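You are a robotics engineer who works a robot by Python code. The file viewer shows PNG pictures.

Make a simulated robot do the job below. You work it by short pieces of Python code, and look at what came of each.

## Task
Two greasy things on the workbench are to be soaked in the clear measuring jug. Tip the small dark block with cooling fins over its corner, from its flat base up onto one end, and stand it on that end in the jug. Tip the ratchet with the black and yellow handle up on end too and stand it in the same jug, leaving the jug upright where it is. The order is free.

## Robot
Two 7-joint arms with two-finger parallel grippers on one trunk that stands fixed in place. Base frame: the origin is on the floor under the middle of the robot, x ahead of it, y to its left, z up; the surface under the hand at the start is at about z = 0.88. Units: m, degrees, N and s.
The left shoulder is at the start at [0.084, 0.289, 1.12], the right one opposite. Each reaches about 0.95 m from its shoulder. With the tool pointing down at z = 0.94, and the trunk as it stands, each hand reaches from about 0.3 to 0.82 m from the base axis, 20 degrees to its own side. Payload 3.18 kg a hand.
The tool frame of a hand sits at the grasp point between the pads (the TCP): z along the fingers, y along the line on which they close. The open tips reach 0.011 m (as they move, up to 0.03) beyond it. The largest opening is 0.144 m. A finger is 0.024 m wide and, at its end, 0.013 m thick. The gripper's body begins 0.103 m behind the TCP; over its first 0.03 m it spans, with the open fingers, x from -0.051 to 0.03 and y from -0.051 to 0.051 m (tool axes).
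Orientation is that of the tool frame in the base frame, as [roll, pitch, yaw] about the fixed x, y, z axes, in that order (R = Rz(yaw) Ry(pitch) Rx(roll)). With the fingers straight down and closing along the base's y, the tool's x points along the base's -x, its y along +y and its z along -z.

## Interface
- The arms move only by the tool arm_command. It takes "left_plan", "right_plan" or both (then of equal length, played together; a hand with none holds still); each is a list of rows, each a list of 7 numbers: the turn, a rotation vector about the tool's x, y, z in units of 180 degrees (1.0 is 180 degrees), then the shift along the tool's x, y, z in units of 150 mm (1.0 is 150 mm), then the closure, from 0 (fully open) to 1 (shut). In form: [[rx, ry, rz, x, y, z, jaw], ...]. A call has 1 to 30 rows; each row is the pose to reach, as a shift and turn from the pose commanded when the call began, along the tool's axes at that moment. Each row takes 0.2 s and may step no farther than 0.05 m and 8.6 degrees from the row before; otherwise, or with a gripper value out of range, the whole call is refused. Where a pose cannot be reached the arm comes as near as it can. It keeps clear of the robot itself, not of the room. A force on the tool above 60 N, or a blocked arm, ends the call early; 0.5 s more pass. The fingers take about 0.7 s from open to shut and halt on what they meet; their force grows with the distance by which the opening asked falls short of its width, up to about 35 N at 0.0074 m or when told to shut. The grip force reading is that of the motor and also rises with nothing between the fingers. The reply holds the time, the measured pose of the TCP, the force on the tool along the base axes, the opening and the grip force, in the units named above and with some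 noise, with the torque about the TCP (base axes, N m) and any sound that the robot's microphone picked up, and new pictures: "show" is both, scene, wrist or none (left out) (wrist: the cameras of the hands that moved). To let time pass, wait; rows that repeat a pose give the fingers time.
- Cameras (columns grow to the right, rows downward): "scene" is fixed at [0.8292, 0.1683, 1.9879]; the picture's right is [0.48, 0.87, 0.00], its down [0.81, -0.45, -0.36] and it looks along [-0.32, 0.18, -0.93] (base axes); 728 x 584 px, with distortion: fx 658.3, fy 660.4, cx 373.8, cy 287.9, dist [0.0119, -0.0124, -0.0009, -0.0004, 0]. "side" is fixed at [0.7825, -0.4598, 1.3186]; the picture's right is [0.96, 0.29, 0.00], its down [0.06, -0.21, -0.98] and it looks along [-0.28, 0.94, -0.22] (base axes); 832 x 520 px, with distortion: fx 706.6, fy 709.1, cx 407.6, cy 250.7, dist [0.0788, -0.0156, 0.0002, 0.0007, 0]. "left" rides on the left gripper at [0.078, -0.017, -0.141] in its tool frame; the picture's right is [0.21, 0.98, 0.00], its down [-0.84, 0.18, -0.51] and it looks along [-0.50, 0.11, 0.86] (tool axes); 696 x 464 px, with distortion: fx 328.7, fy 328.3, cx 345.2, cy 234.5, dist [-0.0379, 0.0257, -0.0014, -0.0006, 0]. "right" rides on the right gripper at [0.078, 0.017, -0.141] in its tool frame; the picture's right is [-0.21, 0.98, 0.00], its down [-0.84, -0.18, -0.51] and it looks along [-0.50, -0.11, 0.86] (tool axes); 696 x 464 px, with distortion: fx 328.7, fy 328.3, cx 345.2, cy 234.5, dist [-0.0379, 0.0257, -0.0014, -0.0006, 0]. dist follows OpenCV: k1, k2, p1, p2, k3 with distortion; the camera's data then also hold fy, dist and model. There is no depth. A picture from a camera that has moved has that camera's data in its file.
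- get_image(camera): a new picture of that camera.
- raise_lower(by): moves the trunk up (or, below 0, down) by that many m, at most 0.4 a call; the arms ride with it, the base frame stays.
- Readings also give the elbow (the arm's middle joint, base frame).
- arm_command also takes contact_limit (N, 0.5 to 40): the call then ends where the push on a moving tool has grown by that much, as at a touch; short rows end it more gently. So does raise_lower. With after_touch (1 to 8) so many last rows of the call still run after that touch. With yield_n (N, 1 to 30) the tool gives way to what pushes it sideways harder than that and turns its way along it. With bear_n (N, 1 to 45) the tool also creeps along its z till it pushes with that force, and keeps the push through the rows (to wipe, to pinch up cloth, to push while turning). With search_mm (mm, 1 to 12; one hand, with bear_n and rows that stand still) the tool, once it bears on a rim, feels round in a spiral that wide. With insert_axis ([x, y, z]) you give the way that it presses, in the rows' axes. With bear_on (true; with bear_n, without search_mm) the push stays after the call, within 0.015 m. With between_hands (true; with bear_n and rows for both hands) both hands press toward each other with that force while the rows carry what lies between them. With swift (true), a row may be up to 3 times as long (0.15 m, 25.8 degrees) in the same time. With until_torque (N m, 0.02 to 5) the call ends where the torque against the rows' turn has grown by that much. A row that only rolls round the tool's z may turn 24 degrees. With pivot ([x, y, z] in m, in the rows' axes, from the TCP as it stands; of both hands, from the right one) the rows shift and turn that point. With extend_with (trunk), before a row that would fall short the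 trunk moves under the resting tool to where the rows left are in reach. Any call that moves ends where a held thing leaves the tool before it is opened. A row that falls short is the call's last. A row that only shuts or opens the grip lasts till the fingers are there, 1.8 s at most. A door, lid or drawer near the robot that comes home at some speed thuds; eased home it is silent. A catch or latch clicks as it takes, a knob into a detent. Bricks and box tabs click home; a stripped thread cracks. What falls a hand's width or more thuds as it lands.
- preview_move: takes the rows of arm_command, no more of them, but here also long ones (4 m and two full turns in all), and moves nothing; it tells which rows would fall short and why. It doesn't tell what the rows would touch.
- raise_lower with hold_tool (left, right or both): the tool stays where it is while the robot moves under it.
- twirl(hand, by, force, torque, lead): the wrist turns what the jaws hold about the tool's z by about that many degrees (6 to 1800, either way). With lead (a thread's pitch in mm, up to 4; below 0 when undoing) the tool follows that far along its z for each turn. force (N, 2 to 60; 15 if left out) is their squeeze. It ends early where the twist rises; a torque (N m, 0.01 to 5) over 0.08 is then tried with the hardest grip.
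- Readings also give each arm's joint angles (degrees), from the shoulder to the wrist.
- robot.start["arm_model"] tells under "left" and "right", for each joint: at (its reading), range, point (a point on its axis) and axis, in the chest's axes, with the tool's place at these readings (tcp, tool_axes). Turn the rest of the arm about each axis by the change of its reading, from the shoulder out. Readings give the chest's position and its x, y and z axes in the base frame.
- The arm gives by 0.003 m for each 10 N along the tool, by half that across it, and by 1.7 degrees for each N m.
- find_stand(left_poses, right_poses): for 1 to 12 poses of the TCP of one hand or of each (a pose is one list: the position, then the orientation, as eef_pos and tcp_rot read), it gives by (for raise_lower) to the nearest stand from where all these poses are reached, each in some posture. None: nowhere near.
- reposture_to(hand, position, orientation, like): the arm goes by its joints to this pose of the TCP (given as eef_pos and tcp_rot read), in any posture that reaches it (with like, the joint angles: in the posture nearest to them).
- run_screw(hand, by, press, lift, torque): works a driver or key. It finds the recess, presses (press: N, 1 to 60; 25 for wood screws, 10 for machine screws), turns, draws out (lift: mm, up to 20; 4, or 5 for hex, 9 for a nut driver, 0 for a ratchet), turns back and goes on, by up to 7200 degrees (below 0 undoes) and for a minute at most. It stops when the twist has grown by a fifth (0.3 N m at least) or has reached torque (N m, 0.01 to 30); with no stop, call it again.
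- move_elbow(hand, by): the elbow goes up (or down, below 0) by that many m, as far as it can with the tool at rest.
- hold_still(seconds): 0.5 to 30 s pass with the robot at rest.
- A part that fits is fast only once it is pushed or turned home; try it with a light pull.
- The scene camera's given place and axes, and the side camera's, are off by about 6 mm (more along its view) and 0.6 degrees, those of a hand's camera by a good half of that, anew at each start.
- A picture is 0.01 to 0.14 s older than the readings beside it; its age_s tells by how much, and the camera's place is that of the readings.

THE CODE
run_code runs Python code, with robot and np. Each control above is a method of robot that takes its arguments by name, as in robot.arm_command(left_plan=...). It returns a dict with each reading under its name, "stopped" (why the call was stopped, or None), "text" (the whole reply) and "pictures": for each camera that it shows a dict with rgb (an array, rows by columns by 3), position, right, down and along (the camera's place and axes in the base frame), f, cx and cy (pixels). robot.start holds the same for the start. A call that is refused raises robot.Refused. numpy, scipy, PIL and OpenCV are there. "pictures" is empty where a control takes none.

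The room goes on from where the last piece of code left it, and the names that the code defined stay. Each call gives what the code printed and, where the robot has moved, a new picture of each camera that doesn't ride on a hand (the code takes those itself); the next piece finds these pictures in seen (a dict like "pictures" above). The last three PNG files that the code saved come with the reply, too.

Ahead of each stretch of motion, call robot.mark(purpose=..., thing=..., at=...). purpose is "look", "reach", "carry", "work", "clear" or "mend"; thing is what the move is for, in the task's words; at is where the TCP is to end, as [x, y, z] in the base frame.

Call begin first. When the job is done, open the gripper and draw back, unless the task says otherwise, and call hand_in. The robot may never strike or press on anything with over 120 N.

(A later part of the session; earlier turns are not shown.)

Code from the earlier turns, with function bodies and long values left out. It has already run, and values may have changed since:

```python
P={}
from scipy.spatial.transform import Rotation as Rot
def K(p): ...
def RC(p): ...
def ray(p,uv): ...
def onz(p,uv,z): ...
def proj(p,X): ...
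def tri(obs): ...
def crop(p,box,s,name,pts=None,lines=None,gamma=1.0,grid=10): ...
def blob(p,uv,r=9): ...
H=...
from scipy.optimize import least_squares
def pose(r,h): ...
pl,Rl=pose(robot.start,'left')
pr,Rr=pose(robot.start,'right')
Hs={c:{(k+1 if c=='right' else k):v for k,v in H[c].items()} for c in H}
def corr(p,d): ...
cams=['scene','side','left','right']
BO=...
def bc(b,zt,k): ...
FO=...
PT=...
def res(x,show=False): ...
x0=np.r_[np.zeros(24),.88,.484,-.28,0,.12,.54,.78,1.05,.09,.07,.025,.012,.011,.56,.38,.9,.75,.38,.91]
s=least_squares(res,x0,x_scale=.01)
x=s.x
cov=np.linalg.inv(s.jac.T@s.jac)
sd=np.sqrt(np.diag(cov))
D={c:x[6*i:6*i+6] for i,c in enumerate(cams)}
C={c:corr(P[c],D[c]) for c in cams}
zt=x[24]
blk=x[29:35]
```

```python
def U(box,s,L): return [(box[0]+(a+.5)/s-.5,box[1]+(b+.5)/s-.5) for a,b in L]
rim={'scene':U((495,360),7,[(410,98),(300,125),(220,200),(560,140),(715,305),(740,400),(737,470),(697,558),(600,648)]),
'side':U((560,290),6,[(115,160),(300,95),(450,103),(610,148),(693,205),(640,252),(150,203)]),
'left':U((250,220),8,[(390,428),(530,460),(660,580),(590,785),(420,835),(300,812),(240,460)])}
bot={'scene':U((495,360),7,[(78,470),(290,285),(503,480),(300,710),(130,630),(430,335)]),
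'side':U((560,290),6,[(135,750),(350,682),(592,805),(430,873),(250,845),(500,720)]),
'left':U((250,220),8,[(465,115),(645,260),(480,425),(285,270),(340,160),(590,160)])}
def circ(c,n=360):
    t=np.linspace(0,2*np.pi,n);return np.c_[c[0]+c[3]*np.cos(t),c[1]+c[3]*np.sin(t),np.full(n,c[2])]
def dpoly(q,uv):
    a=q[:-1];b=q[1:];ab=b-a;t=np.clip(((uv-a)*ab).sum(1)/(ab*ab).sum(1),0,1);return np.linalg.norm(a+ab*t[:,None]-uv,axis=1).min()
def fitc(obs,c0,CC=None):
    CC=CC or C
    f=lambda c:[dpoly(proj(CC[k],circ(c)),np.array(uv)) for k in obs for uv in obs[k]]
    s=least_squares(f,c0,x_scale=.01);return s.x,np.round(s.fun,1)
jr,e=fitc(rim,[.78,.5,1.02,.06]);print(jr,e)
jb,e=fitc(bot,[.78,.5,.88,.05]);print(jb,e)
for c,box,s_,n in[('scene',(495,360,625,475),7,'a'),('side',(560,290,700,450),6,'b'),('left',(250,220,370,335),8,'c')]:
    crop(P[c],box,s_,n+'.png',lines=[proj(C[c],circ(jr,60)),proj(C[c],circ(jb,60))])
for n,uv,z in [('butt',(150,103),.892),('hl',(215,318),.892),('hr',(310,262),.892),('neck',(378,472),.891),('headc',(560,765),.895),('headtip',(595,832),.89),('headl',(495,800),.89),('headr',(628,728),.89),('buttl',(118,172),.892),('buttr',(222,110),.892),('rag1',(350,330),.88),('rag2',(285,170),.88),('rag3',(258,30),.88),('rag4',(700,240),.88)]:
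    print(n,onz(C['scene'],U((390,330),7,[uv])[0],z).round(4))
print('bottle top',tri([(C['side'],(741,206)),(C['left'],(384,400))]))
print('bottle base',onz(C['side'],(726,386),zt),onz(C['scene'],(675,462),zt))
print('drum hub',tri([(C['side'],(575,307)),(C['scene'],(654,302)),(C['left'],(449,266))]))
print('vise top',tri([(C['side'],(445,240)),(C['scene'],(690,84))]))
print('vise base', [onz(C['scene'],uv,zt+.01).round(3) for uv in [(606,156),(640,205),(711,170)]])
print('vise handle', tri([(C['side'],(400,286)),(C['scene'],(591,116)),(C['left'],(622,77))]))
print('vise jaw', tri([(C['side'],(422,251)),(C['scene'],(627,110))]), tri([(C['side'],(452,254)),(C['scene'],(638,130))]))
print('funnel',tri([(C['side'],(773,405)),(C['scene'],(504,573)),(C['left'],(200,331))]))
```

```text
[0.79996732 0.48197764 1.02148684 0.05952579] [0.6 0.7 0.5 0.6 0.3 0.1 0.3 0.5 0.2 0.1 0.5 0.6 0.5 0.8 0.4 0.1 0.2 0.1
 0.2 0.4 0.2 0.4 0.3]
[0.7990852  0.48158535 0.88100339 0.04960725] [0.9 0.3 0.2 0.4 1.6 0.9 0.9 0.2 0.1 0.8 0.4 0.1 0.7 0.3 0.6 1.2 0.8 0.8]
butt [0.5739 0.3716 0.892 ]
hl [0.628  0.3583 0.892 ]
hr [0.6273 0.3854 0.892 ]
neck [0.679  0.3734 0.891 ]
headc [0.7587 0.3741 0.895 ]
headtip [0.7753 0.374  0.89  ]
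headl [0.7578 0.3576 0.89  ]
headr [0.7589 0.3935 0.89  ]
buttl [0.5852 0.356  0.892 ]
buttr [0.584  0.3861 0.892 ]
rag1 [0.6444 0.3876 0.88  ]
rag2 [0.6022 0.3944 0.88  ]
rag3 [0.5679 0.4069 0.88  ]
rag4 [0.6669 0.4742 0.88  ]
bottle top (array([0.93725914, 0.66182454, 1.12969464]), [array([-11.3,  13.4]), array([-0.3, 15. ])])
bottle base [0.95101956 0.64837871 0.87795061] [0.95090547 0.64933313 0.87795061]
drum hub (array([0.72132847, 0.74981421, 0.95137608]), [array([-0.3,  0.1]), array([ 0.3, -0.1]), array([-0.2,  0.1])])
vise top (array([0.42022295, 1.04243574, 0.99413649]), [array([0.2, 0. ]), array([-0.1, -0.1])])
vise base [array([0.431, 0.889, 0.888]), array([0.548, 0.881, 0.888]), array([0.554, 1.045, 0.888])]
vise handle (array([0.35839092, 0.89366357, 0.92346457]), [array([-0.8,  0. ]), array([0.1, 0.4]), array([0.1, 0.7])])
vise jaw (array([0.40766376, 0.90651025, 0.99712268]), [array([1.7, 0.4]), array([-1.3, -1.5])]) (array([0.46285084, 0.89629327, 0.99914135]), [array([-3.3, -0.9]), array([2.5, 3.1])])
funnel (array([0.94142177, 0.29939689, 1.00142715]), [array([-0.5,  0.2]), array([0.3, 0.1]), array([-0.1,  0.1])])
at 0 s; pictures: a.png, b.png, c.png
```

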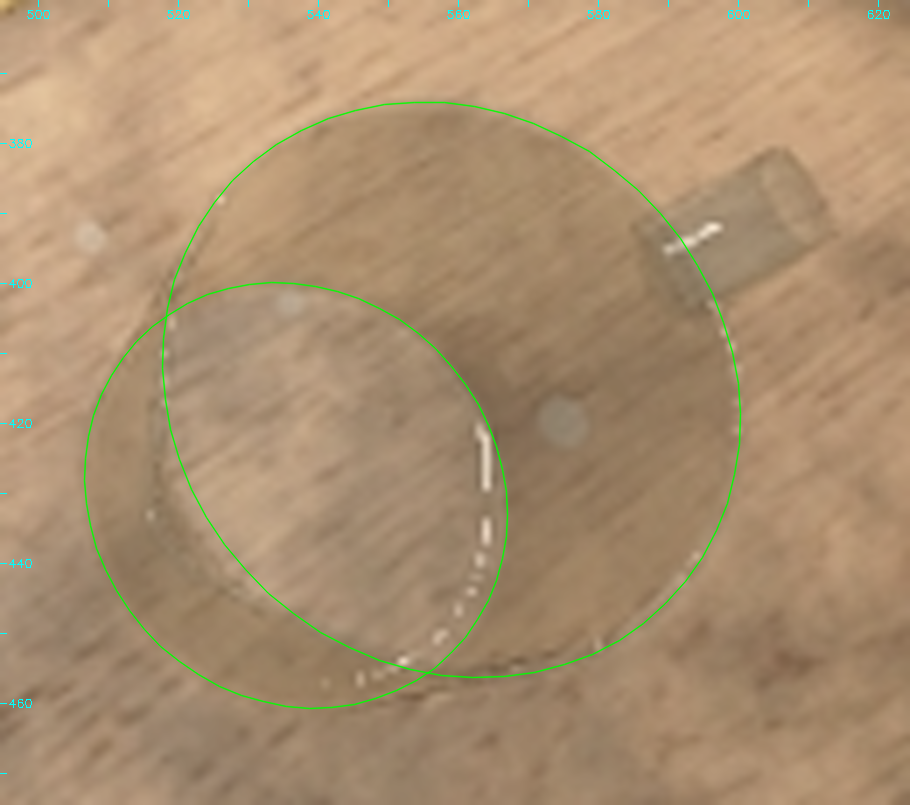

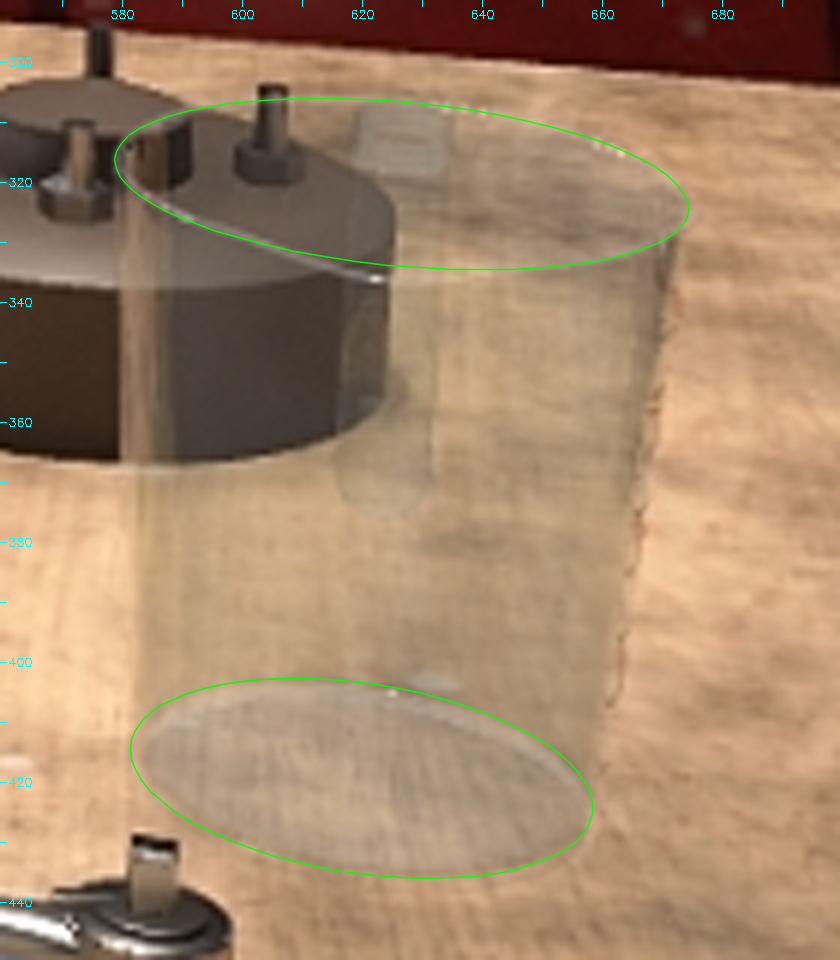

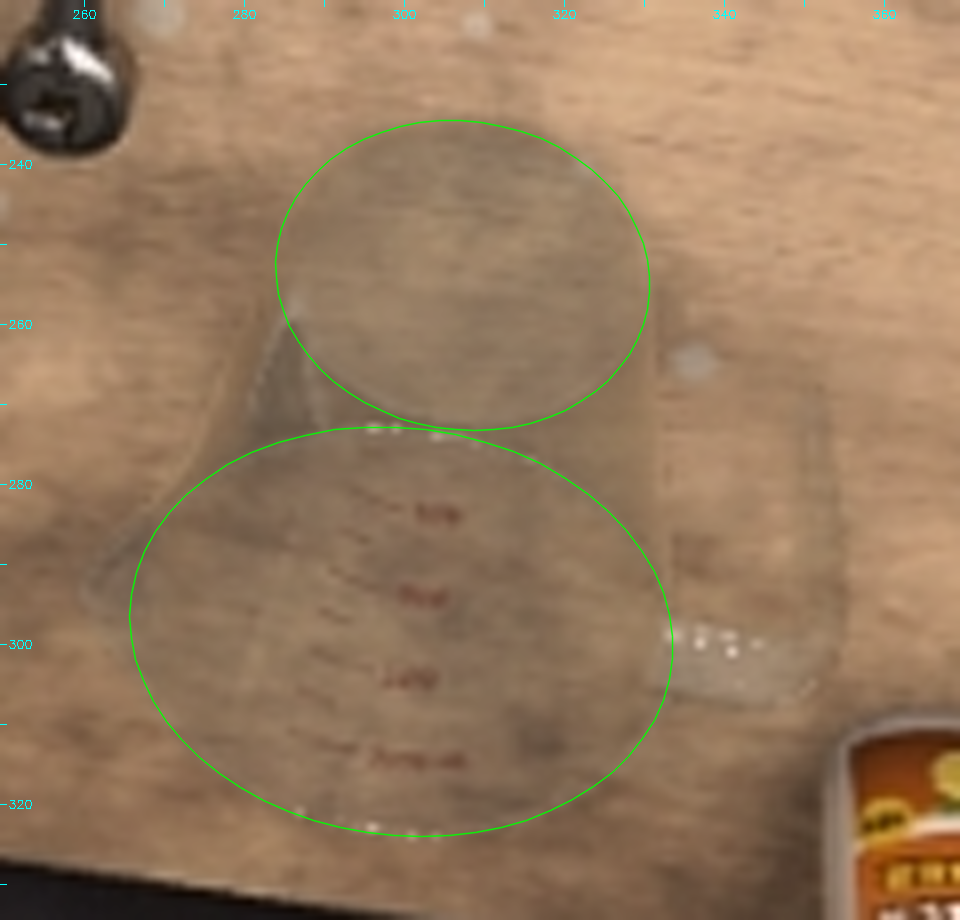

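```python
# knuckle by symmetry in tool frame
def tray(p,uv,pp,RR):
    o,d=ray(p,uv);return RR.T@(o-pp),RR.T@d
def sym(uvm,uvp):
    o1,d1=tray(C['left'],uvm,pl,Rl);o2,d2=tray(C['left'],uvp,pl,Rl);M=np.diag([1,-1,1]);o1=M@o1;d1=M@d1
    A=np.zeros((3,3));b=np.zeros(3)
    for o,d in((o1,d1),(o2,d2)):
        m=np.eye(3)-np.outer(d,d);A+=m;b+=m@o
    return np.linalg.solve(A,b)
print('knuckle cap',sym((85.6,220.6),(581.6,304)))
print('pad top',sym((134.5,225),(543,296)))
o,d=tray(C['side'],(55.3,40.6),pr,Rr);print([ (o+d*(xx-o[0])/d[0]).round(4) for xx in(-.014,-.015,-.016,-.017)])
o,d=tray(C['left'],(85.6,220.6),pl,Rl);print([ (o+d*(zz-o[2])/d[2]).round(4) for zz in(-.054,-.056,-.058)])
def Rt(az,lean,flip=False):
    # fingers point toward azimuth az, lean deg from straight down; camera on the trailing side unless flip
    R=Rot.from_euler('z',az,degrees=True)*Rot.from_euler('y',-lean,degrees=True)
    M=R.as_matrix()@np.diag([-1,1,-1.])
    return M@np.diag([-1,-1,1.]) if flip else M
def eul(R): return list(Rot.from_matrix(R).as_euler('xyz',degrees=True))
for lean in (0,5,10,15,20,25):
    r=robot.find_stand(left_poses=[[.80,.494,.97]+eul(Rt(15,lean)),[.80,.494,1.13]+eul(Rt(15,lean))])
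    print(lean,r['text'])
for xx in (.74,.78,.82,.86,.9):
  for z in (.97,1.1):
    r=robot.find_stand(left_poses=[[xx,.29,z]+eul(Rt(0,0))]);print(xx,z,r['text'])
```

```text
knuckle cap [ 0.01320948  0.08573341 -0.05133191]
pad top [ 0.01124382  0.07370242 -0.04689409]
[array([-0.014 , -0.088 , -0.0512]), array([-0.015 , -0.0891, -0.0511]), array([-0.016 , -0.0902, -0.051 ]), array([-0.017 , -0.0913, -0.0509])]
[array([ 0.015 , -0.0837, -0.054 ]), array([ 0.0164, -0.0822, -0.056 ]), array([ 0.0178, -0.0806, -0.058 ])]
0 by: None
5 by: None
10 by: None
15 by: None
20 by: None
25 by: None
0.74 0.97 by: -0.2
0.74 1.1 by: None
0.78 0.97 by: -0.2
0.78 1.1 by: None
0.82 0.97 by: None
0.82 1.1 by: None
0.86 0.97 by: None
0.86 1.1 by: None
0.9 0.97 by: None
0.9 1.1 by: None
at 0 s; pictures: scene, side
```

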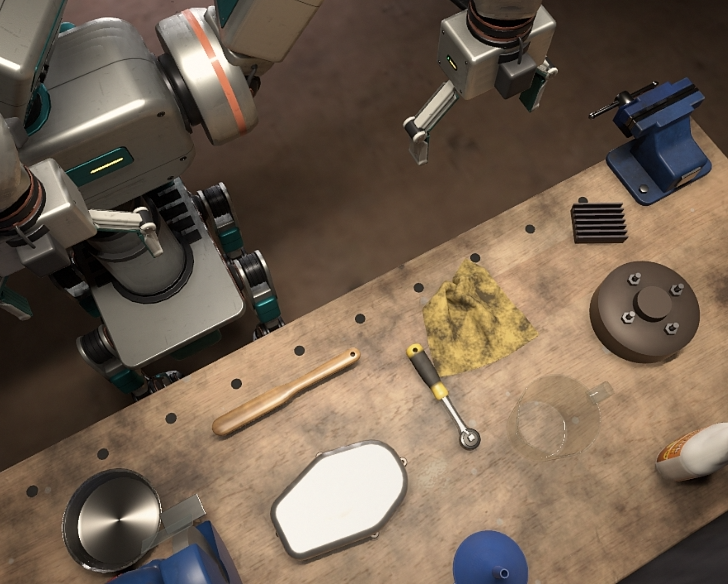

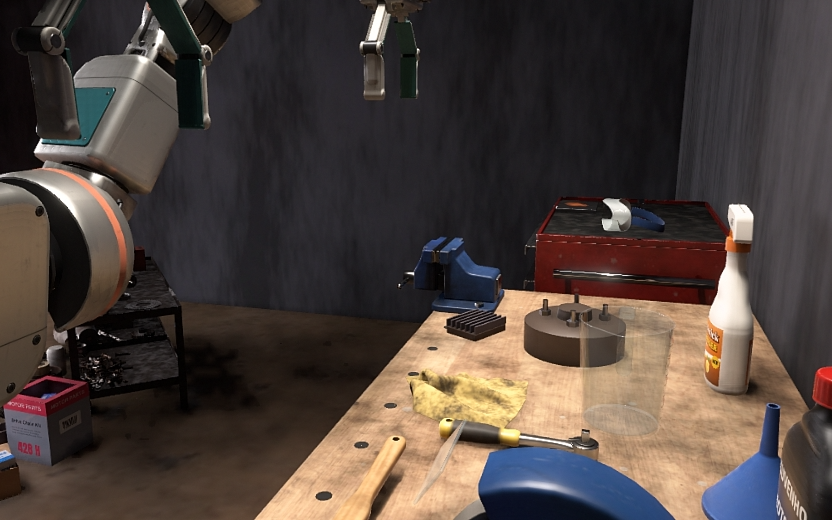

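```python
AM=robot.start['arm_model']['left']
q0=np.array(AM['at']);PTS=np.array(AM['point']);AX=np.array(AM['axis']);AX/=np.linalg.norm(AX,axis=1)[:,None];RG=np.array(AM['range'])
chp=np.array(robot.start['chest position']);chR=np.array(robot.start['chest axes']).T
def rod(a,t):
    Kx=np.array([[0,-a[2],a[1]],[a[2],0,-a[0]],[-a[1],a[0],0]]);return np.eye(3)+np.sin(t)*Kx+(1-np.cos(t))*Kx@Kx
def fk(q,cp=None,cR=None,full=False):
    cp=chp if cp is None else cp;cR=chR if cR is None else cR
    R=cR.copy();t=cp.copy();ps=[];axs=[]
    for i in range(7):
        ps.append(R@PTS[i]+t);axs.append(R@AX[i])
        Ri=rod(AX[i],np.radians(q[i]-q0[i]));t=t+R@(PTS[i]-Ri@PTS[i]);R=R@Ri
    p=R@np.array(AM['tcp'])+t;Rr_=R@np.array(AM['tool_axes']).T
    return (p,Rr_,np.array(ps),np.array(axs)) if full else (p,Rr_)
print(fk(q0,full=True))
for lean in (10,15,20,25,30,35,40):
    out=[]
    for z in (.96,1.0,1.05,1.12):
        out.append(robot.find_stand(left_poses=[[.80,.494,z]+eul(Rt(15,lean))])['text'])
    print(lean,out)
```

```text
(array([0.47395942, 0.4949    , 1.31968918]), array([[-1.00003189e+00, -3.44760000e-04,  2.96010000e-04],
       [-4.00000000e-04,  1.00000000e+00, -2.00000000e-04],
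       [-2.96010000e-04, -2.47260000e-04, -1.00003189e+00]]), array([[0.083734  , 0.2153    , 1.12005   ],
       [0.083734  , 0.2883    , 1.12005   ],
       [0.10161277, 0.3483    , 1.20953329],
       [0.17303607, 0.479     , 1.41860397],
       [0.26303585, 0.4974    , 1.48262923],
       [0.47385464, 0.4949    , 1.57074102],
       [0.47391119, 0.4949    , 1.51570071]]), array([[ 0.00000000e+00, -1.00000000e+00,  0.00000000e+00],
       [ 9.80702179e-01,  0.00000000e+00, -1.95464514e-01],
       [-1.63330013e-01, -5.49395503e-01, -8.19436463e-01],
       [ 2.48474132e-01,  7.80907141e-01, -5.73095161e-01],
       [-9.22685741e-01,  1.07000462e-02, -3.85382503e-01],
       [-7.45786832e-01,  4.40402517e-01,  4.99834007e-01],
       [-2.95998046e-04,  1.99991923e-04,  9.99991506e-01]]))
10 ['by: -0.2', 'by: None', 'by: None', 'by: None']
15 ['by: -0.2', 'by: -0.1', 'by: None', 'by: None']
20 ['by: -0.2', 'by: -0.1', 'by: -0.1', 'by: None']
25 ['by: -0.2', 'by: -0.1', 'by: -0.1', 'by: -0.1']
30 ['by: -0.2', 'by: -0.1', 'by: -0.1', 'by: -0.1']
35 ['by: -0.1', 'by: -0.1', 'by: -0.1', 'by: -0.1']
40 ['by: -0.1', 'by: -0.1', 'by: -0.1', 'by: -0.1']
at 0 s; pictures: scene, side
```

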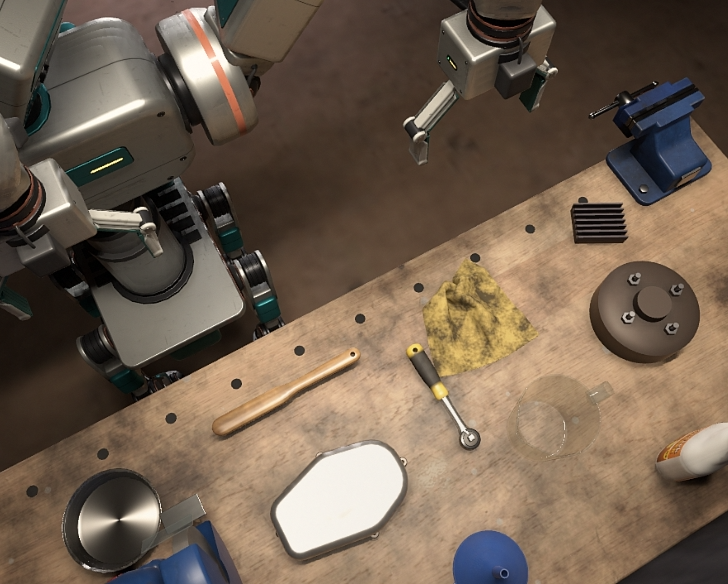

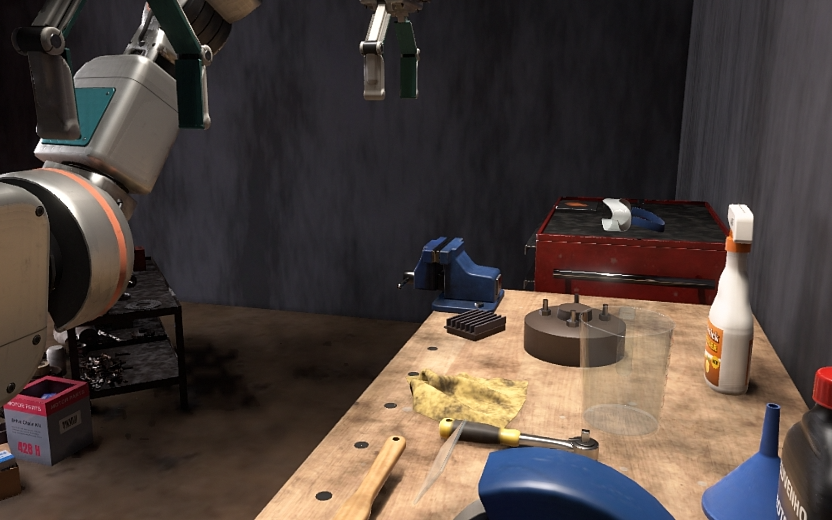

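```python
print(robot.find_stand(left_poses=[list(pl)+eul(Rl)]))
print(robot.find_stand(left_poses=[[.6,.4,1.]+eul(Rl)])['text'])
cmd=[pl.copy(),Rl.copy()]
def row(p,R,j,base=None):
    p0,R0=base or cmd
    return list(Rot.from_matrix(R0.T@R).as_rotvec()/np.pi)+list(R0.T@(np.array(p)-p0)/.15)+[float(j)]
for lean in (10,15,20,25,30):
    r=robot.preview_move(left_plan=[row([.62,.49,1.15],Rt(15,lean),0)]+[row([.80,.494,z],Rt(15,lean),0) for z in(1.12,1.08,1.04,1.0,.96)])
    print(lean,r['text'])
print(r.keys())
```

```text
{'stopped': None, 'text': 'by: 0.1', 'by': 0.1, 'pictures': {}}
by: 0.0
10 left hand would fall short: row 2, 3, 4, 5, 6 (row 2: joint 2 at its end (1 is at the shoulder); short by 0.067 m and 0.0 degrees; another posture of the arm reaches the last pose; with extend_with the robot looks for a place from which the rows are in reach)
15 left hand would fall short: row 2, 3, 4, 5 (row 2: joint 2 at its end (1 is at the shoulder); short by 0.042 m and 0.0 degrees; another posture of the arm reaches the last pose; with extend_with the robot looks for a place from which the rows are in reach)
20 left hand would fall short: row 2, 3, 5, 6 (row 2: joint 2 at its end (1 is at the shoulder); short by 0.017 m and 0.0 degrees; another posture of the arm reaches the last pose; with extend_with the robot looks for a place from which the rows are in reach)
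25 left hand would fall short: row 4, 5, 6 (row 4: joint 1, 7 at its end (1 is at the shoulder); short by 0.022 m and 1.0 degrees; another posture of the arm reaches the last pose; with extend_with the robot looks for a place from which the rows are in reach)
30 left hand would fall short: row 1, 2, 3, 4, 5, 6 (row 1: joint 1, 7 at its end (1 is at the shoulder); short by 0.009 m and 1.0 degrees; another posture of the arm reaches the last pose; with extend_with the robot looks for a place from which the rows are in reach)
dict_keys(['stopped', 'text', 'left hand would fall short', 'pictures'])
at 0 s; pictures: scene, side
```

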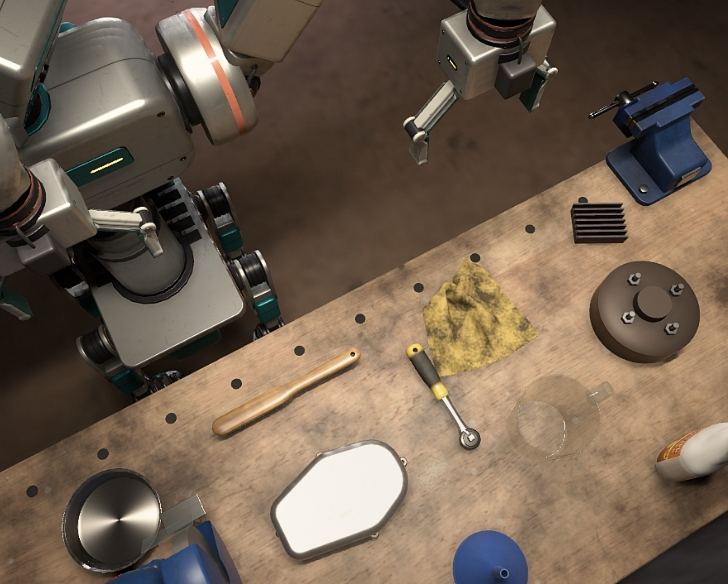

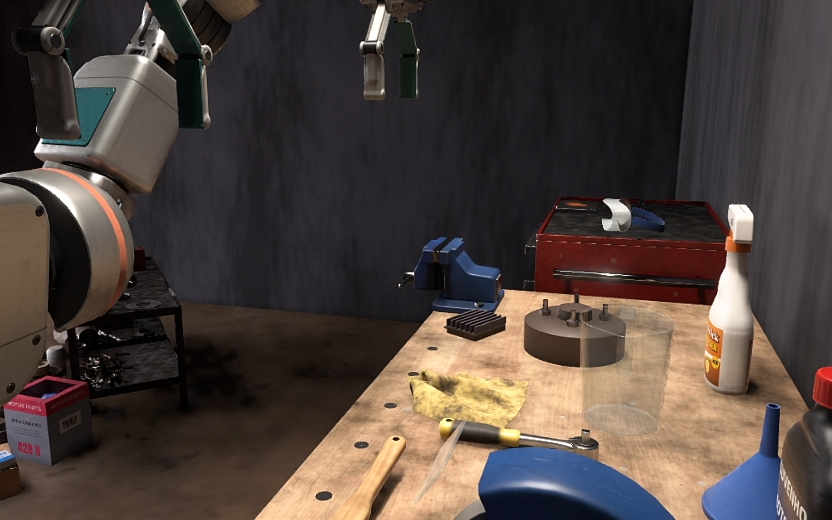

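```python
import time
def bound(el,ok):
    # wrist placed along direction el from the present shoulder, tool pointing 30 deg below that direction
    lo,hi=.55,.95
    for i in range(7):
        m=(lo+hi)/2;d=np.array([np.cos(np.radians(el)),0,np.sin(np.radians(el))]);R=Rt(0,50+el)
        p=np.array([.084,.289,1.12])+m*d+.251*R[:,2]
        b=robot.find_stand(left_poses=[list(p)+eul(R)])['by']
        if ok(b): lo=m
        else: hi=m
    return round((lo+hi)/2,3)
t=time.time()
for el in (20,0,-20):
    print(el,bound(el,lambda b:b is not None and abs(b)<.01),bound(el,lambda b:b is not None and abs(b)<.11),bound(el,lambda b:b is not None),time.time()-t)
```

```text
20 0.567 0.68 0.68 1.3009800910949707
0 0.567 0.62 0.752 3.2460289001464844
-20 0.567 0.658 0.833 4.845407485961914
at 0 s; pictures: scene, side
```

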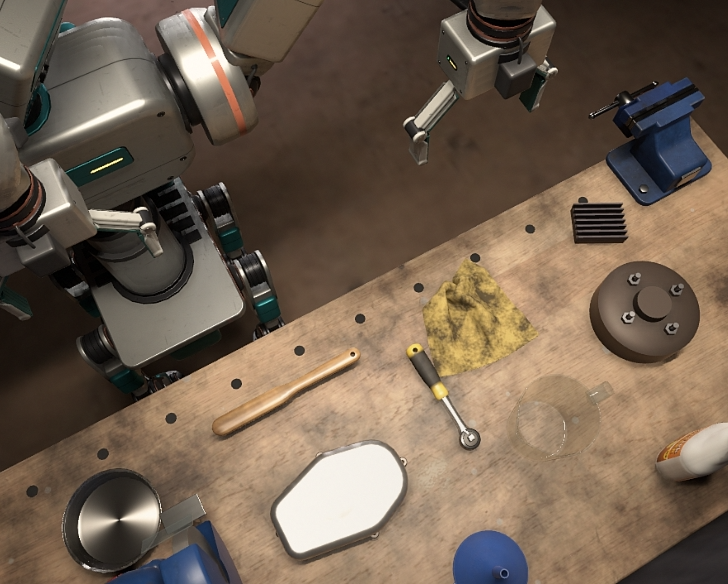

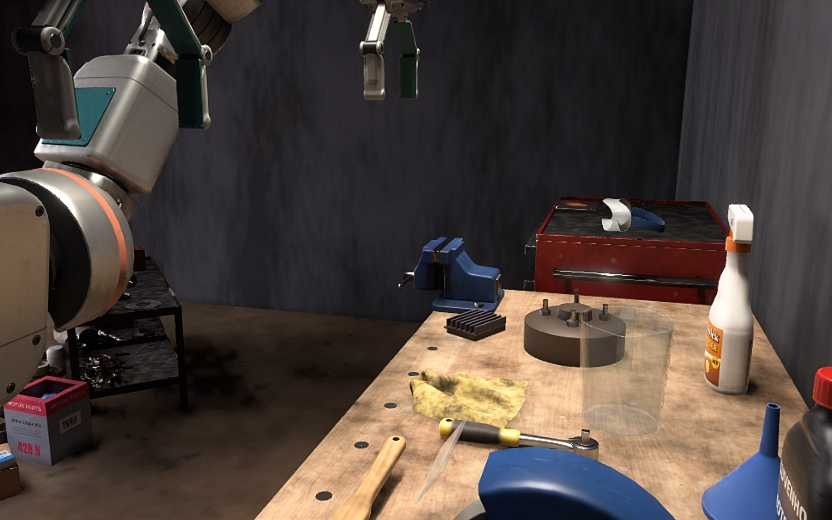

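```python
crop(P['scene'],(570,65,728,255),5,'a.png',gamma=.7)
crop(P['side'],(385,225,535,345),7,'b.png',gamma=.7)
crop(P['left'],(520,55,696,225),5,'c.png',gamma=.7)
print('spout',tri([(C['side'],(623,336)),(C['left'],(259.8,293.8))]))
print('handle',tri([(C['side'],(626,308)),(C['scene'],(609,386.5)),(C['left'],(352,299))]))
print('drum',[onz(C['scene'],uv,zt).round(3) for uv in[(589.5,315),(638,363),(600,345),(600,285)]])
print('edge',[onz(C['scene'],uv,zt).round(3) for uv in[(500,215),(300,322)]])
```

```text
spout (array([0.79788775, 0.41205877, 1.02274077]), [array([ 0.8, -0.6]), array([-0. , -0.7])])
handle (array([0.79985359, 0.57673057, 1.00503677]), [array([-1.5,  2.3]), array([-0.8, -1. ]), array([0.2, 2.8])])
drum [array([0.678, 0.677, 0.878]), array([0.789, 0.698, 0.878]), array([0.731, 0.66 , 0.878]), array([0.64 , 0.727, 0.878])]
edge [array([0.434, 0.647, 0.878]), array([0.44 , 0.223, 0.878])]
at 0 s; pictures: a.png, b.png, c.png
```

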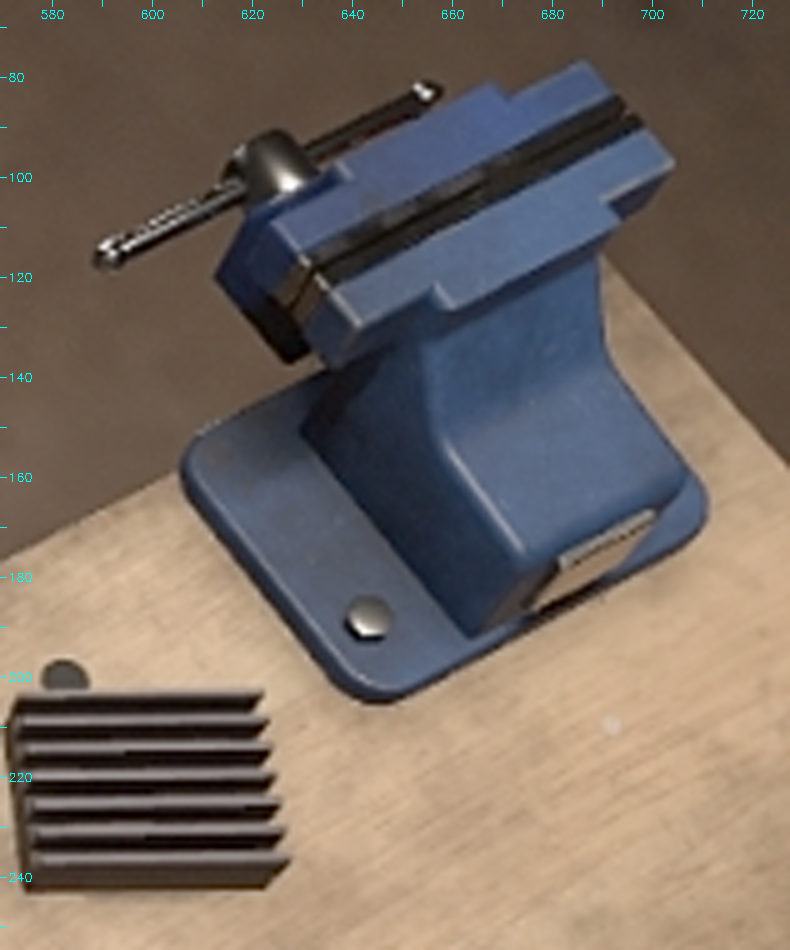

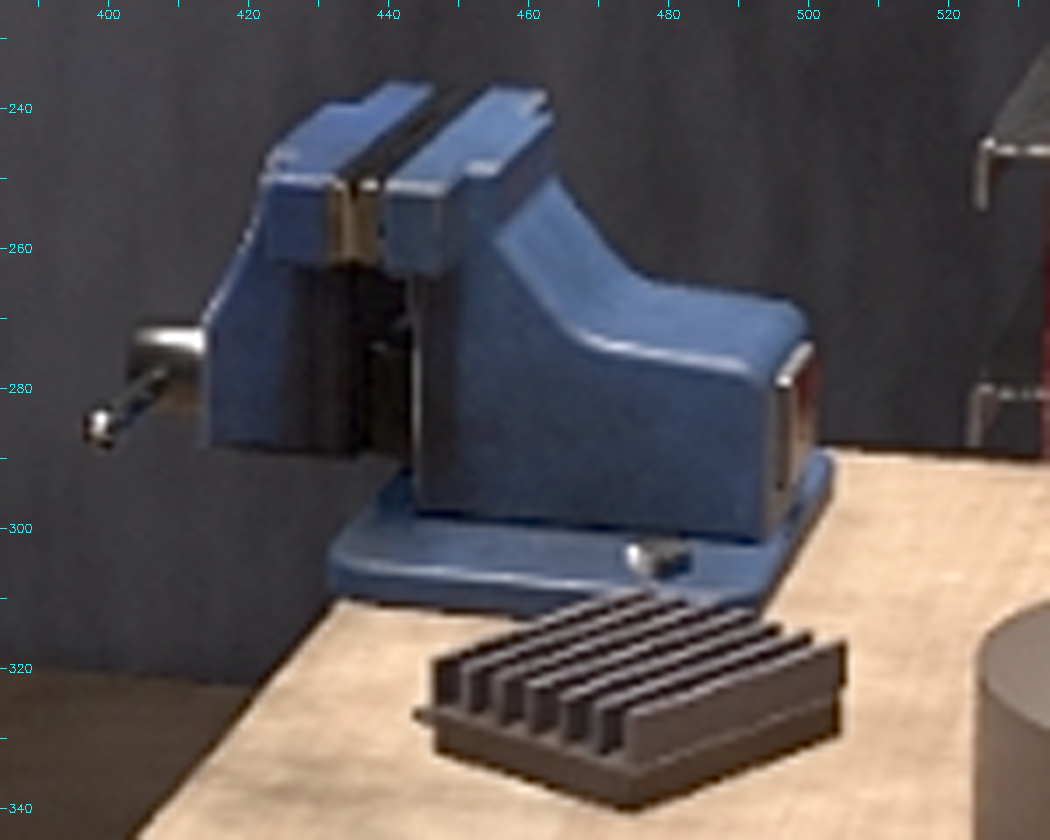

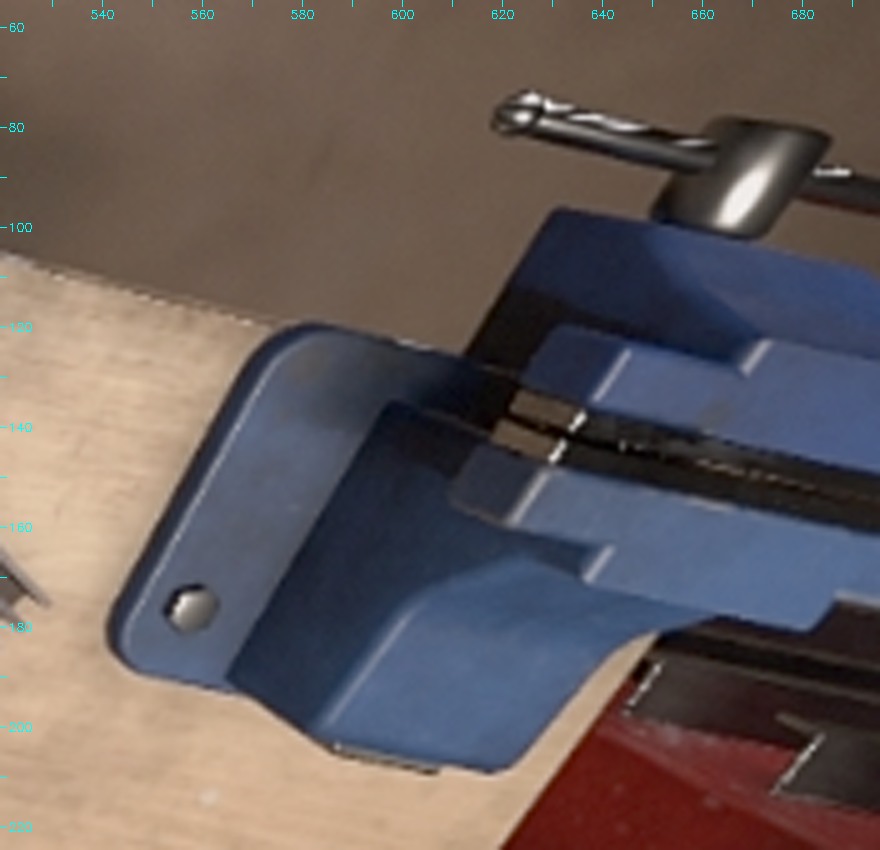

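```python
from scipy.spatial.transform import Slerp
def Rz(d): return Rot.from_euler('z',d,degrees=True).as_matrix()
def dirv(az): return np.array([np.cos(np.radians(az)),np.sin(np.radians(az)),0])
Z=np.array([0,0,1.])
def ext(w): return .030-(.1-np.sqrt(.1**2-(w/2+.0145-.028)**2))
def handpts(w):
    e=ext(w);F=[];B=[]
    for s in(-1,1):
        for sx in(-1,1):
            for z,t,hw in[(0,0,.012),(0,.013,.012),(.025,.016,.012),(.05,.018,.012),(.056,.022,.014),(.063,.024,.014)]: F.append([sx*hw,s*(w/2+t),e-z])
            for f in(.2,.4,.6): F.append([sx*.012,s*((w/2+.024)*(1-f)+f*.04),(e-.063)*(1-f)+f*-.13])
    for z in(-.103,-.135,-.17):
        for x_ in(-.051,0,.03):
            for y in(-.053,0,.053):B.append([x_,y,z])
    for d in np.array(np.meshgrid([-1,1],[-1,1],[-1,1])).reshape(3,-1).T: B.append(np.array([.085,-.018,-.152])+.022*d)
    for z in(-.2,-.25,-.3):
        for a in range(8):B.append([.055*np.cos(a*.785),.055*np.sin(a*.785),z])
    return np.array(F),np.array(B)
def dbox(X,lo,hi): return np.linalg.norm(np.maximum(0,np.maximum(np.array(lo)-X,X-np.array(hi))),axis=1).min()
def dcyl(X,c,r,top): return np.hypot(np.maximum(0,np.linalg.norm(X[:,:2]-c,axis=1)-r),np.maximum(0,X[:,2]-top)).min()
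JC=np.array([.7995,.4818,0])
def djug(X):
    r=np.linalg.norm(X[:,:2]-JC[:2],axis=1);z=np.clip(X[:,2],.88,1.0215);rw=.0487+(z-.88)/.1415*.0098
    return (np.hypot(r-rw,X[:,2]-z)-.0012).min()
def clear(path):
    out={}
    for p,R,w in path:
        F,B=handpts(w);F=F@R.T+p;B=B@R.T+p;X=np.r_[F,B]
        d={'vise':min(dbox(X,[.405,.9,.975],[.46,1.02,1.]),dbox(X,[.385,.925,.88],[.48,1,1.]),dbox(X,[.47,.925,.88],[.555,1,.955]),dbox(X,[.425,.878,.87],[.56,1.05,.897]),dbox(X,[.35,.885,.915],[.366,1.03,.931])),
        'drum':min(dcyl(X,[.722,.748],.089,.937),dcyl(X,[.722,.748],.062,.967)),'jug':djug(X),'bottle':dcyl(X,[.951,.649],.05,1.17),'benchF':F[:,2].min()-zt,'benchB':B[:,2].min()-zt}
        for k in d: out[k]=round(min(out.get(k,9),d[k]),4)
    return out
def ikstep(q,p,R,cp,cR,it=8,k0=.0):
    q=q.copy();mid=RG.mean(1);half=(RG[:,1]-RG[:,0])/2
    for i in range(it):
        pp,RR,ps,axs=fk(q,cp,cR,True)
        e=np.r_[p-pp,.25*Rot.from_matrix(R@RR.T).as_rotvec()]
        J=np.r_[np.cross(axs,pp-ps).T,.25*axs.T]
        Ji=J.T@np.linalg.inv(J@J.T+1e-5*np.eye(6))
        dq=Ji@e
        if i<it-2: dq+=(np.eye(7)-Ji@J)@(-k0*((q-mid)/half)**5/np.radians(half))
        dq*=min(1,.3/np.abs(dq).max())
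        q=np.clip(q+np.degrees(dq),RG[:,0],RG[:,1])
    pp,RR=fk(q,cp,cR);return q,np.linalg.norm(p-pp)+.25*np.linalg.norm(Rot.from_matrix(R@RR.T).as_rotvec())
def track(q,path,cp,cR,k0=.05):
    Q=[];E=[]
    for p,R,w in path:
        q,e=ikstep(q,p,R,cp,cR,6,k0);Q.append(q);E.append(e)
    return np.array(Q),np.array(E)
def seg(a,b,n=None,dp=.03,da=7):
    ang=np.degrees(np.linalg.norm(Rot.from_matrix(a[1].T@b[1]).as_rotvec()))
    n=n or max(1,int(np.ceil(max(np.linalg.norm(b[0]-a[0])/dp,ang/da))))
    S=Slerp([0,1],Rot.from_matrix([a[1],b[1]]))
    return [(a[0]+(b[0]-a[0])*t,S(t).as_matrix(),a[2]+(b[2]-a[2])*t) for t in np.arange(1,n+1)/n]
def attip(tip,az,lean,w,wg=None):
    R=Rt(az,lean);return (np.array(tip)-ext(wg or w)*R[:,2],R,w)
def tiprot(az,th,ps): return Rz(ps)@Rot.from_rotvec(np.radians(th)*dirv(az+90)).as_matrix()
def blockplan(psi,lean,piv_w):
    az=np.degrees(blk[2]);e=dirv(az);w=dirv(az-90);c=np.array([blk[0],blk[1],zt])
    g=attip(c-.005*e+.013*Z,az,lean,.069)
    pre=(g[0]-.07*g[1][:,2],g[1],.095)
    path=[pre]+seg(pre,(g[0],g[1],.095));piv=c+.045*e+piv_w*w
    for t in np.arange(1,21)/20:
        T=tiprot(az,90*t,psi*t);path.append((piv+T@(g[0]-piv),T@g[1],.069))
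    cs=piv+T@(c+.013*Z-piv);cs[2]=zt
    az1=az+psi;az2=az1-np.sign(psi)*90
    g2=attip(cs+.068*Z+.016*dirv(az2),az2,20,.09,.026)
    path+=seg((path[-1][0],path[-1][1],.095),g2)
    g2=(g2[0],g2[1],.026);up=(g2[0]+.1*Z-.03*dirv(50),g2[1],.026)
    fin=attip(JC+.949*Z+.016*dirv(3)+.01*dirv(93),3,20,.026);ov=attip(JC+1.105*Z+.005*dirv(93),3,28,.026)
    path+=seg(g2,up)+seg(up,ov)+seg(ov,fin)
    return path,cs
TR={0:(chp,chR)}
for by,xx in((-.05,.095),(-.1,.127)):
    TR[by]=(np.array([xx,0,chp[2]+by]),Rot.from_euler('y',np.arcsin(xx/.394)).as_matrix())
rng=np.random.default_rng(0)
def sols(p,R,cp,cR,n=25):
    S=[]
    for i in range(n):
        q,e=ikstep(rng.uniform(RG[:,0],RG[:,1]),p,R,cp,cR,80,.3)
        if e<1e-3 and not any(np.abs(q-s).max()<25 for s in S): S.append(q)
    return S
np.set_printoptions(suppress=True,linewidth=160)
for psi,pw in((-100,-.0345),(100,.0345)):
    path,cs=blockplan(psi,50,pw);print('psi',psi,cs.round(3),clear(path))
    for by in (0,-.1):
        cp,cR=TR[by];sh=cp+cR@PTS[1]
        print(' by',by,'maxd',np.round([np.linalg.norm(p-.251*R[:,2]-sh) for p,R,w in path][::4],3))
        for q in sols(path[0][0],path[0][1],cp,cR):
            Q,E=track(q,path,cp,cR)
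            print('  ',q.round(0),'err',E.max().round(4),'min',Q.min(0).round(0),'max',Q.max(0).round(0),'step',np.abs(np.diff(Q,axis=0)).max().round(0))
```

```text
psi -100 [0.521 0.811 0.878] {'vise': np.float64(0.0343), 'drum': np.float64(0.032), 'jug': np.float64(0.0043), 'bottle': np.float64(0.1211), 'benchF': np.float64(0.0062), 'benchB': np.float64(0.0324)}
 by 0 maxd [0.419 0.476 0.544 0.638 0.708 0.729 0.71  0.703 0.676 0.633 0.603 0.595 0.596 0.617 0.657 0.663]
   [ 157.   17.  144.  117. -152.   26.  -19.] err 0.0637 min [ 103.   -6.  104.    2. -156. -128.  -36.] max [159.  48. 147. 117. -85.  26.  -8.] step 25.0
   [128.  -9. 118. 117. -37. -34. -74.] err 0.0662 min [ 103.   -9.  102.    2. -121. -128.  -74.] max [136.  48. 128. 117. -35. -33.  -7.] step 25.0
   [   2.  123.  -19.  117. -148.   70.  -86.] err 0.7819 min [ -66.  111.  -27.    2. -150.   43. -172.] max [  8. 147.  56. 117. -72. 142. -86.] step 19.0
   [  37.   21.   33.  117.   29. -129.   58.] err 2.0986 min [  32.  -23.  -59.    2.   27. -164. -172.] max [170.  48. 147. 117. 164. -11.  81.] step 92.0
   [   9.   66.   18.  117.  161.  124. -159.] err 0.9392 min [ -66.   56.   16.   83.  161.  110. -172.] max [  14.  114.  147.  126.  164.  135. -159.] step 15.0
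   [  70.   94.  -63.  117.   72. -101.  120.] err 2.0954 min [  67.  -23.  -66.    2.   41. -164. -172.] max [170.  97. 147. 117. 164. -13. 120.] step 90.0
   [ 25. 101. -25. 117.  72. -93. 123.] err 0.6938 min [ -66.   93.  -30.    2.   64. -152.  -36.] max [ 25. 147.  77. 117. 164. -61. 123.] step 26.0
   [118. -14. 108. 117. 118.  44. 100.] err 1.0555 min [ 66. -14.  72.   2. -75.  42. -21.] max [143.  82. 127. 117. 121. 164. 136.] step 80.0
   [ 53.   2.  47. 117. 109. 111. 132.] err 1.9369 min [ 51. -23. -53.   2.  57.  63.  43.] max [170.  47.  53. 117. 120. 162. 172.] step 48.0
   [ -10.   79.   25.  117.   71. -112.  115.] err 0.6938 min [ -66.   75.   15.    2.   62. -152.  -36.] max [ -5. 147.  77. 117. 164. -91. 115.] step 25.0
 by -0.1 maxd [0.385 0.439 0.525 0.624 0.689 0.7   0.674 0.675 0.656 0.619 0.599 0.599 0.597 0.614 0.649 0.638]
   [129. -15.  90. 124.  97.  62. 100.] err 0.0 min [122. -15.  75.  13.  -7.  61.  47.] max [141.  38.  98. 124. 105. 138. 107.] step 9.0
   [ -20.   77.   64.  124.   91. -130.  115.] err 0.0 min [ -47.   75.   40.   12.   76. -150.   -4.] max [ 10. 139.  66. 124. 151. -95. 115.] step 9.0
   [  48.  120.  -32.  124. -143.   85. -113.] err 0.6651 min [ -50.  115.  -39.    2. -147.   66. -172.] max [  51.  144.   49.  124.  -85.  147. -111.] step 24.0
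   [ 54. 116. -33. 124.  87. -91. 116.] err 0.0043 min [ -44.   99.  -42.   12.   77. -144.  -10.] max [ 60. 140.  57. 124. 164. -74. 116.] step 19.0
   [  79.    4.   49.  124.   -0. -127.   14.] err 0.0 min [  73.   -8.   32.   13.  -33. -156.  -49.] max [ 131.   41.   66.  124.    7. -117.   15.] step 9.0
   [ 101.  102.  -66.  124.   89. -115.  115.] err 0.0117 min [  99.   43. -116.   13.   77. -164.    3.] max [157. 104. -54. 124. 143. -95. 115.] step 13.0
   [ 83.   1.  52. 124.  90. 121. 104.] err 0.0 min [ 76.  -9.  52.  13.  15. 113.  33.] max [131.  39.  73. 124. 104. 143. 116.] step 12.0
psi 100 [0.57  0.784 0.878] {'vise': np.float64(0.0281), 'drum': np.float64(0.0136), 'jug': np.float64(0.0043), 'bottle': np.float64(0.1211), 'benchF': np.float64(0.0062), 'benchB': np.float64(0.0324)}
 by 0 maxd [0.419 0.491 0.587 0.67  0.707 0.686 0.644 0.662 0.663 0.645 0.624 0.613 0.61  0.629 0.657 0.667]
   [107. -16.  98. 117. -38. -55. -44.] err 0.0149 min [ 102.  -16.   89.   11.  -98. -116.  -44.] max [132.  47. 128. 117. -35. -45. 119.] step 17.0
   [  -9.   79.   25.  117.   71. -112.  115.] err 0.7923 min [ -66.   79.    8.    2.   62. -148.  -59.] max [ -8. 147.  88. 117. 164. -84. 129.] step 21.0
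   [  50.    5.   45.  117.    6. -115.   30.] err 0.0092 min [  46.   -0.   42.   11.  -28. -137.   13.] max [ 106.   46.   90.  117.    7. -104.  124.] step 16.0
   [  92.   94.  -83.  117.   72. -103.  119.] err 0.011 min [  64.   34.  -87.   11.   63. -146.   41.] max [107.  94. -45. 117. 140. -80. 153.] step 16.0
   [ 53.   2.  48. 117. 109. 111. 131.] err 0.1903 min [ 51.  -3.  44.  14.  65.  99. 101.] max [106.  46.  75. 117. 119. 146. 172.] step 13.0
   [  31.   30.   28.  117.   42. -134.   73.] err 2.0661 min [ -27.  -23. -127.    2. -144. -164.   71.] max [170. 147.  69. 117.  42. 109. 172.] step 98.0
   [ 157.   16.  144.  117. -152.   26.  -18.] err 0.0166 min [ 114.   -8.   94.   11. -154. -115.  -19.] max [157.  48. 146. 117. -73.  26. 119.] step 21.0
   [124. -11. 114. 117. 123.  37.  93.] err 0.1897 min [ 84. -11.  48.  14.  51.  20.  93.] max [128.  46. 123. 117. 125. 146. 172.] step 38.0
 by -0.1 maxd [0.385 0.45  0.555 0.645 0.688 0.671 0.628 0.648 0.647 0.627 0.614 0.612 0.607 0.624 0.645 0.637]
   [ 84.   1.  52. 124.  90. 120. 104.] err 0.0532 min [ 77. -10.  51.  33.  44. 113.  92.] max [133.  40.  74. 124. 104. 164. 172.] step 9.0
   [  49.  120.  -32.  124. -144.   86. -113.] err 0.1159 min [ -33.   80.  -35.   33. -147.   79. -172.] max [ 48. 142.  49. 124. -87. 120. -82.] step 20.0
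   [ -19.   77.   63.  124.   91. -131.  115.] err 0.0 min [ -42.   76.   46.   33.   76. -135.   45.] max [ -6. 137.  72. 124. 158. -98. 171.] step 9.0
   [ 55. 115. -34. 124.  87. -92. 116.] err 0.005 min [  48.   41.  -85.   33.   77. -164.   57.] max [143. 115.  -8. 124. 141. -86. 167.] step 29.0
   [110. -13.  74. 124. -37. -84. -29.] err 0.0 min [ 105.  -13.   69.   33.  -79. -125.  -28.] max [148.  37. 104. 124. -31. -79. 112.] step 11.0
   [  88.   -2.   55.  124.  -13. -114.   -1.] err 0.0 min [  82.   -9.   55.   33.  -54. -133.   -1.] max [ 140.   37.   94.  124.   -9. -106.  116.] step 9.0
at 0 s; pictures: none, as the robot has not moved
```

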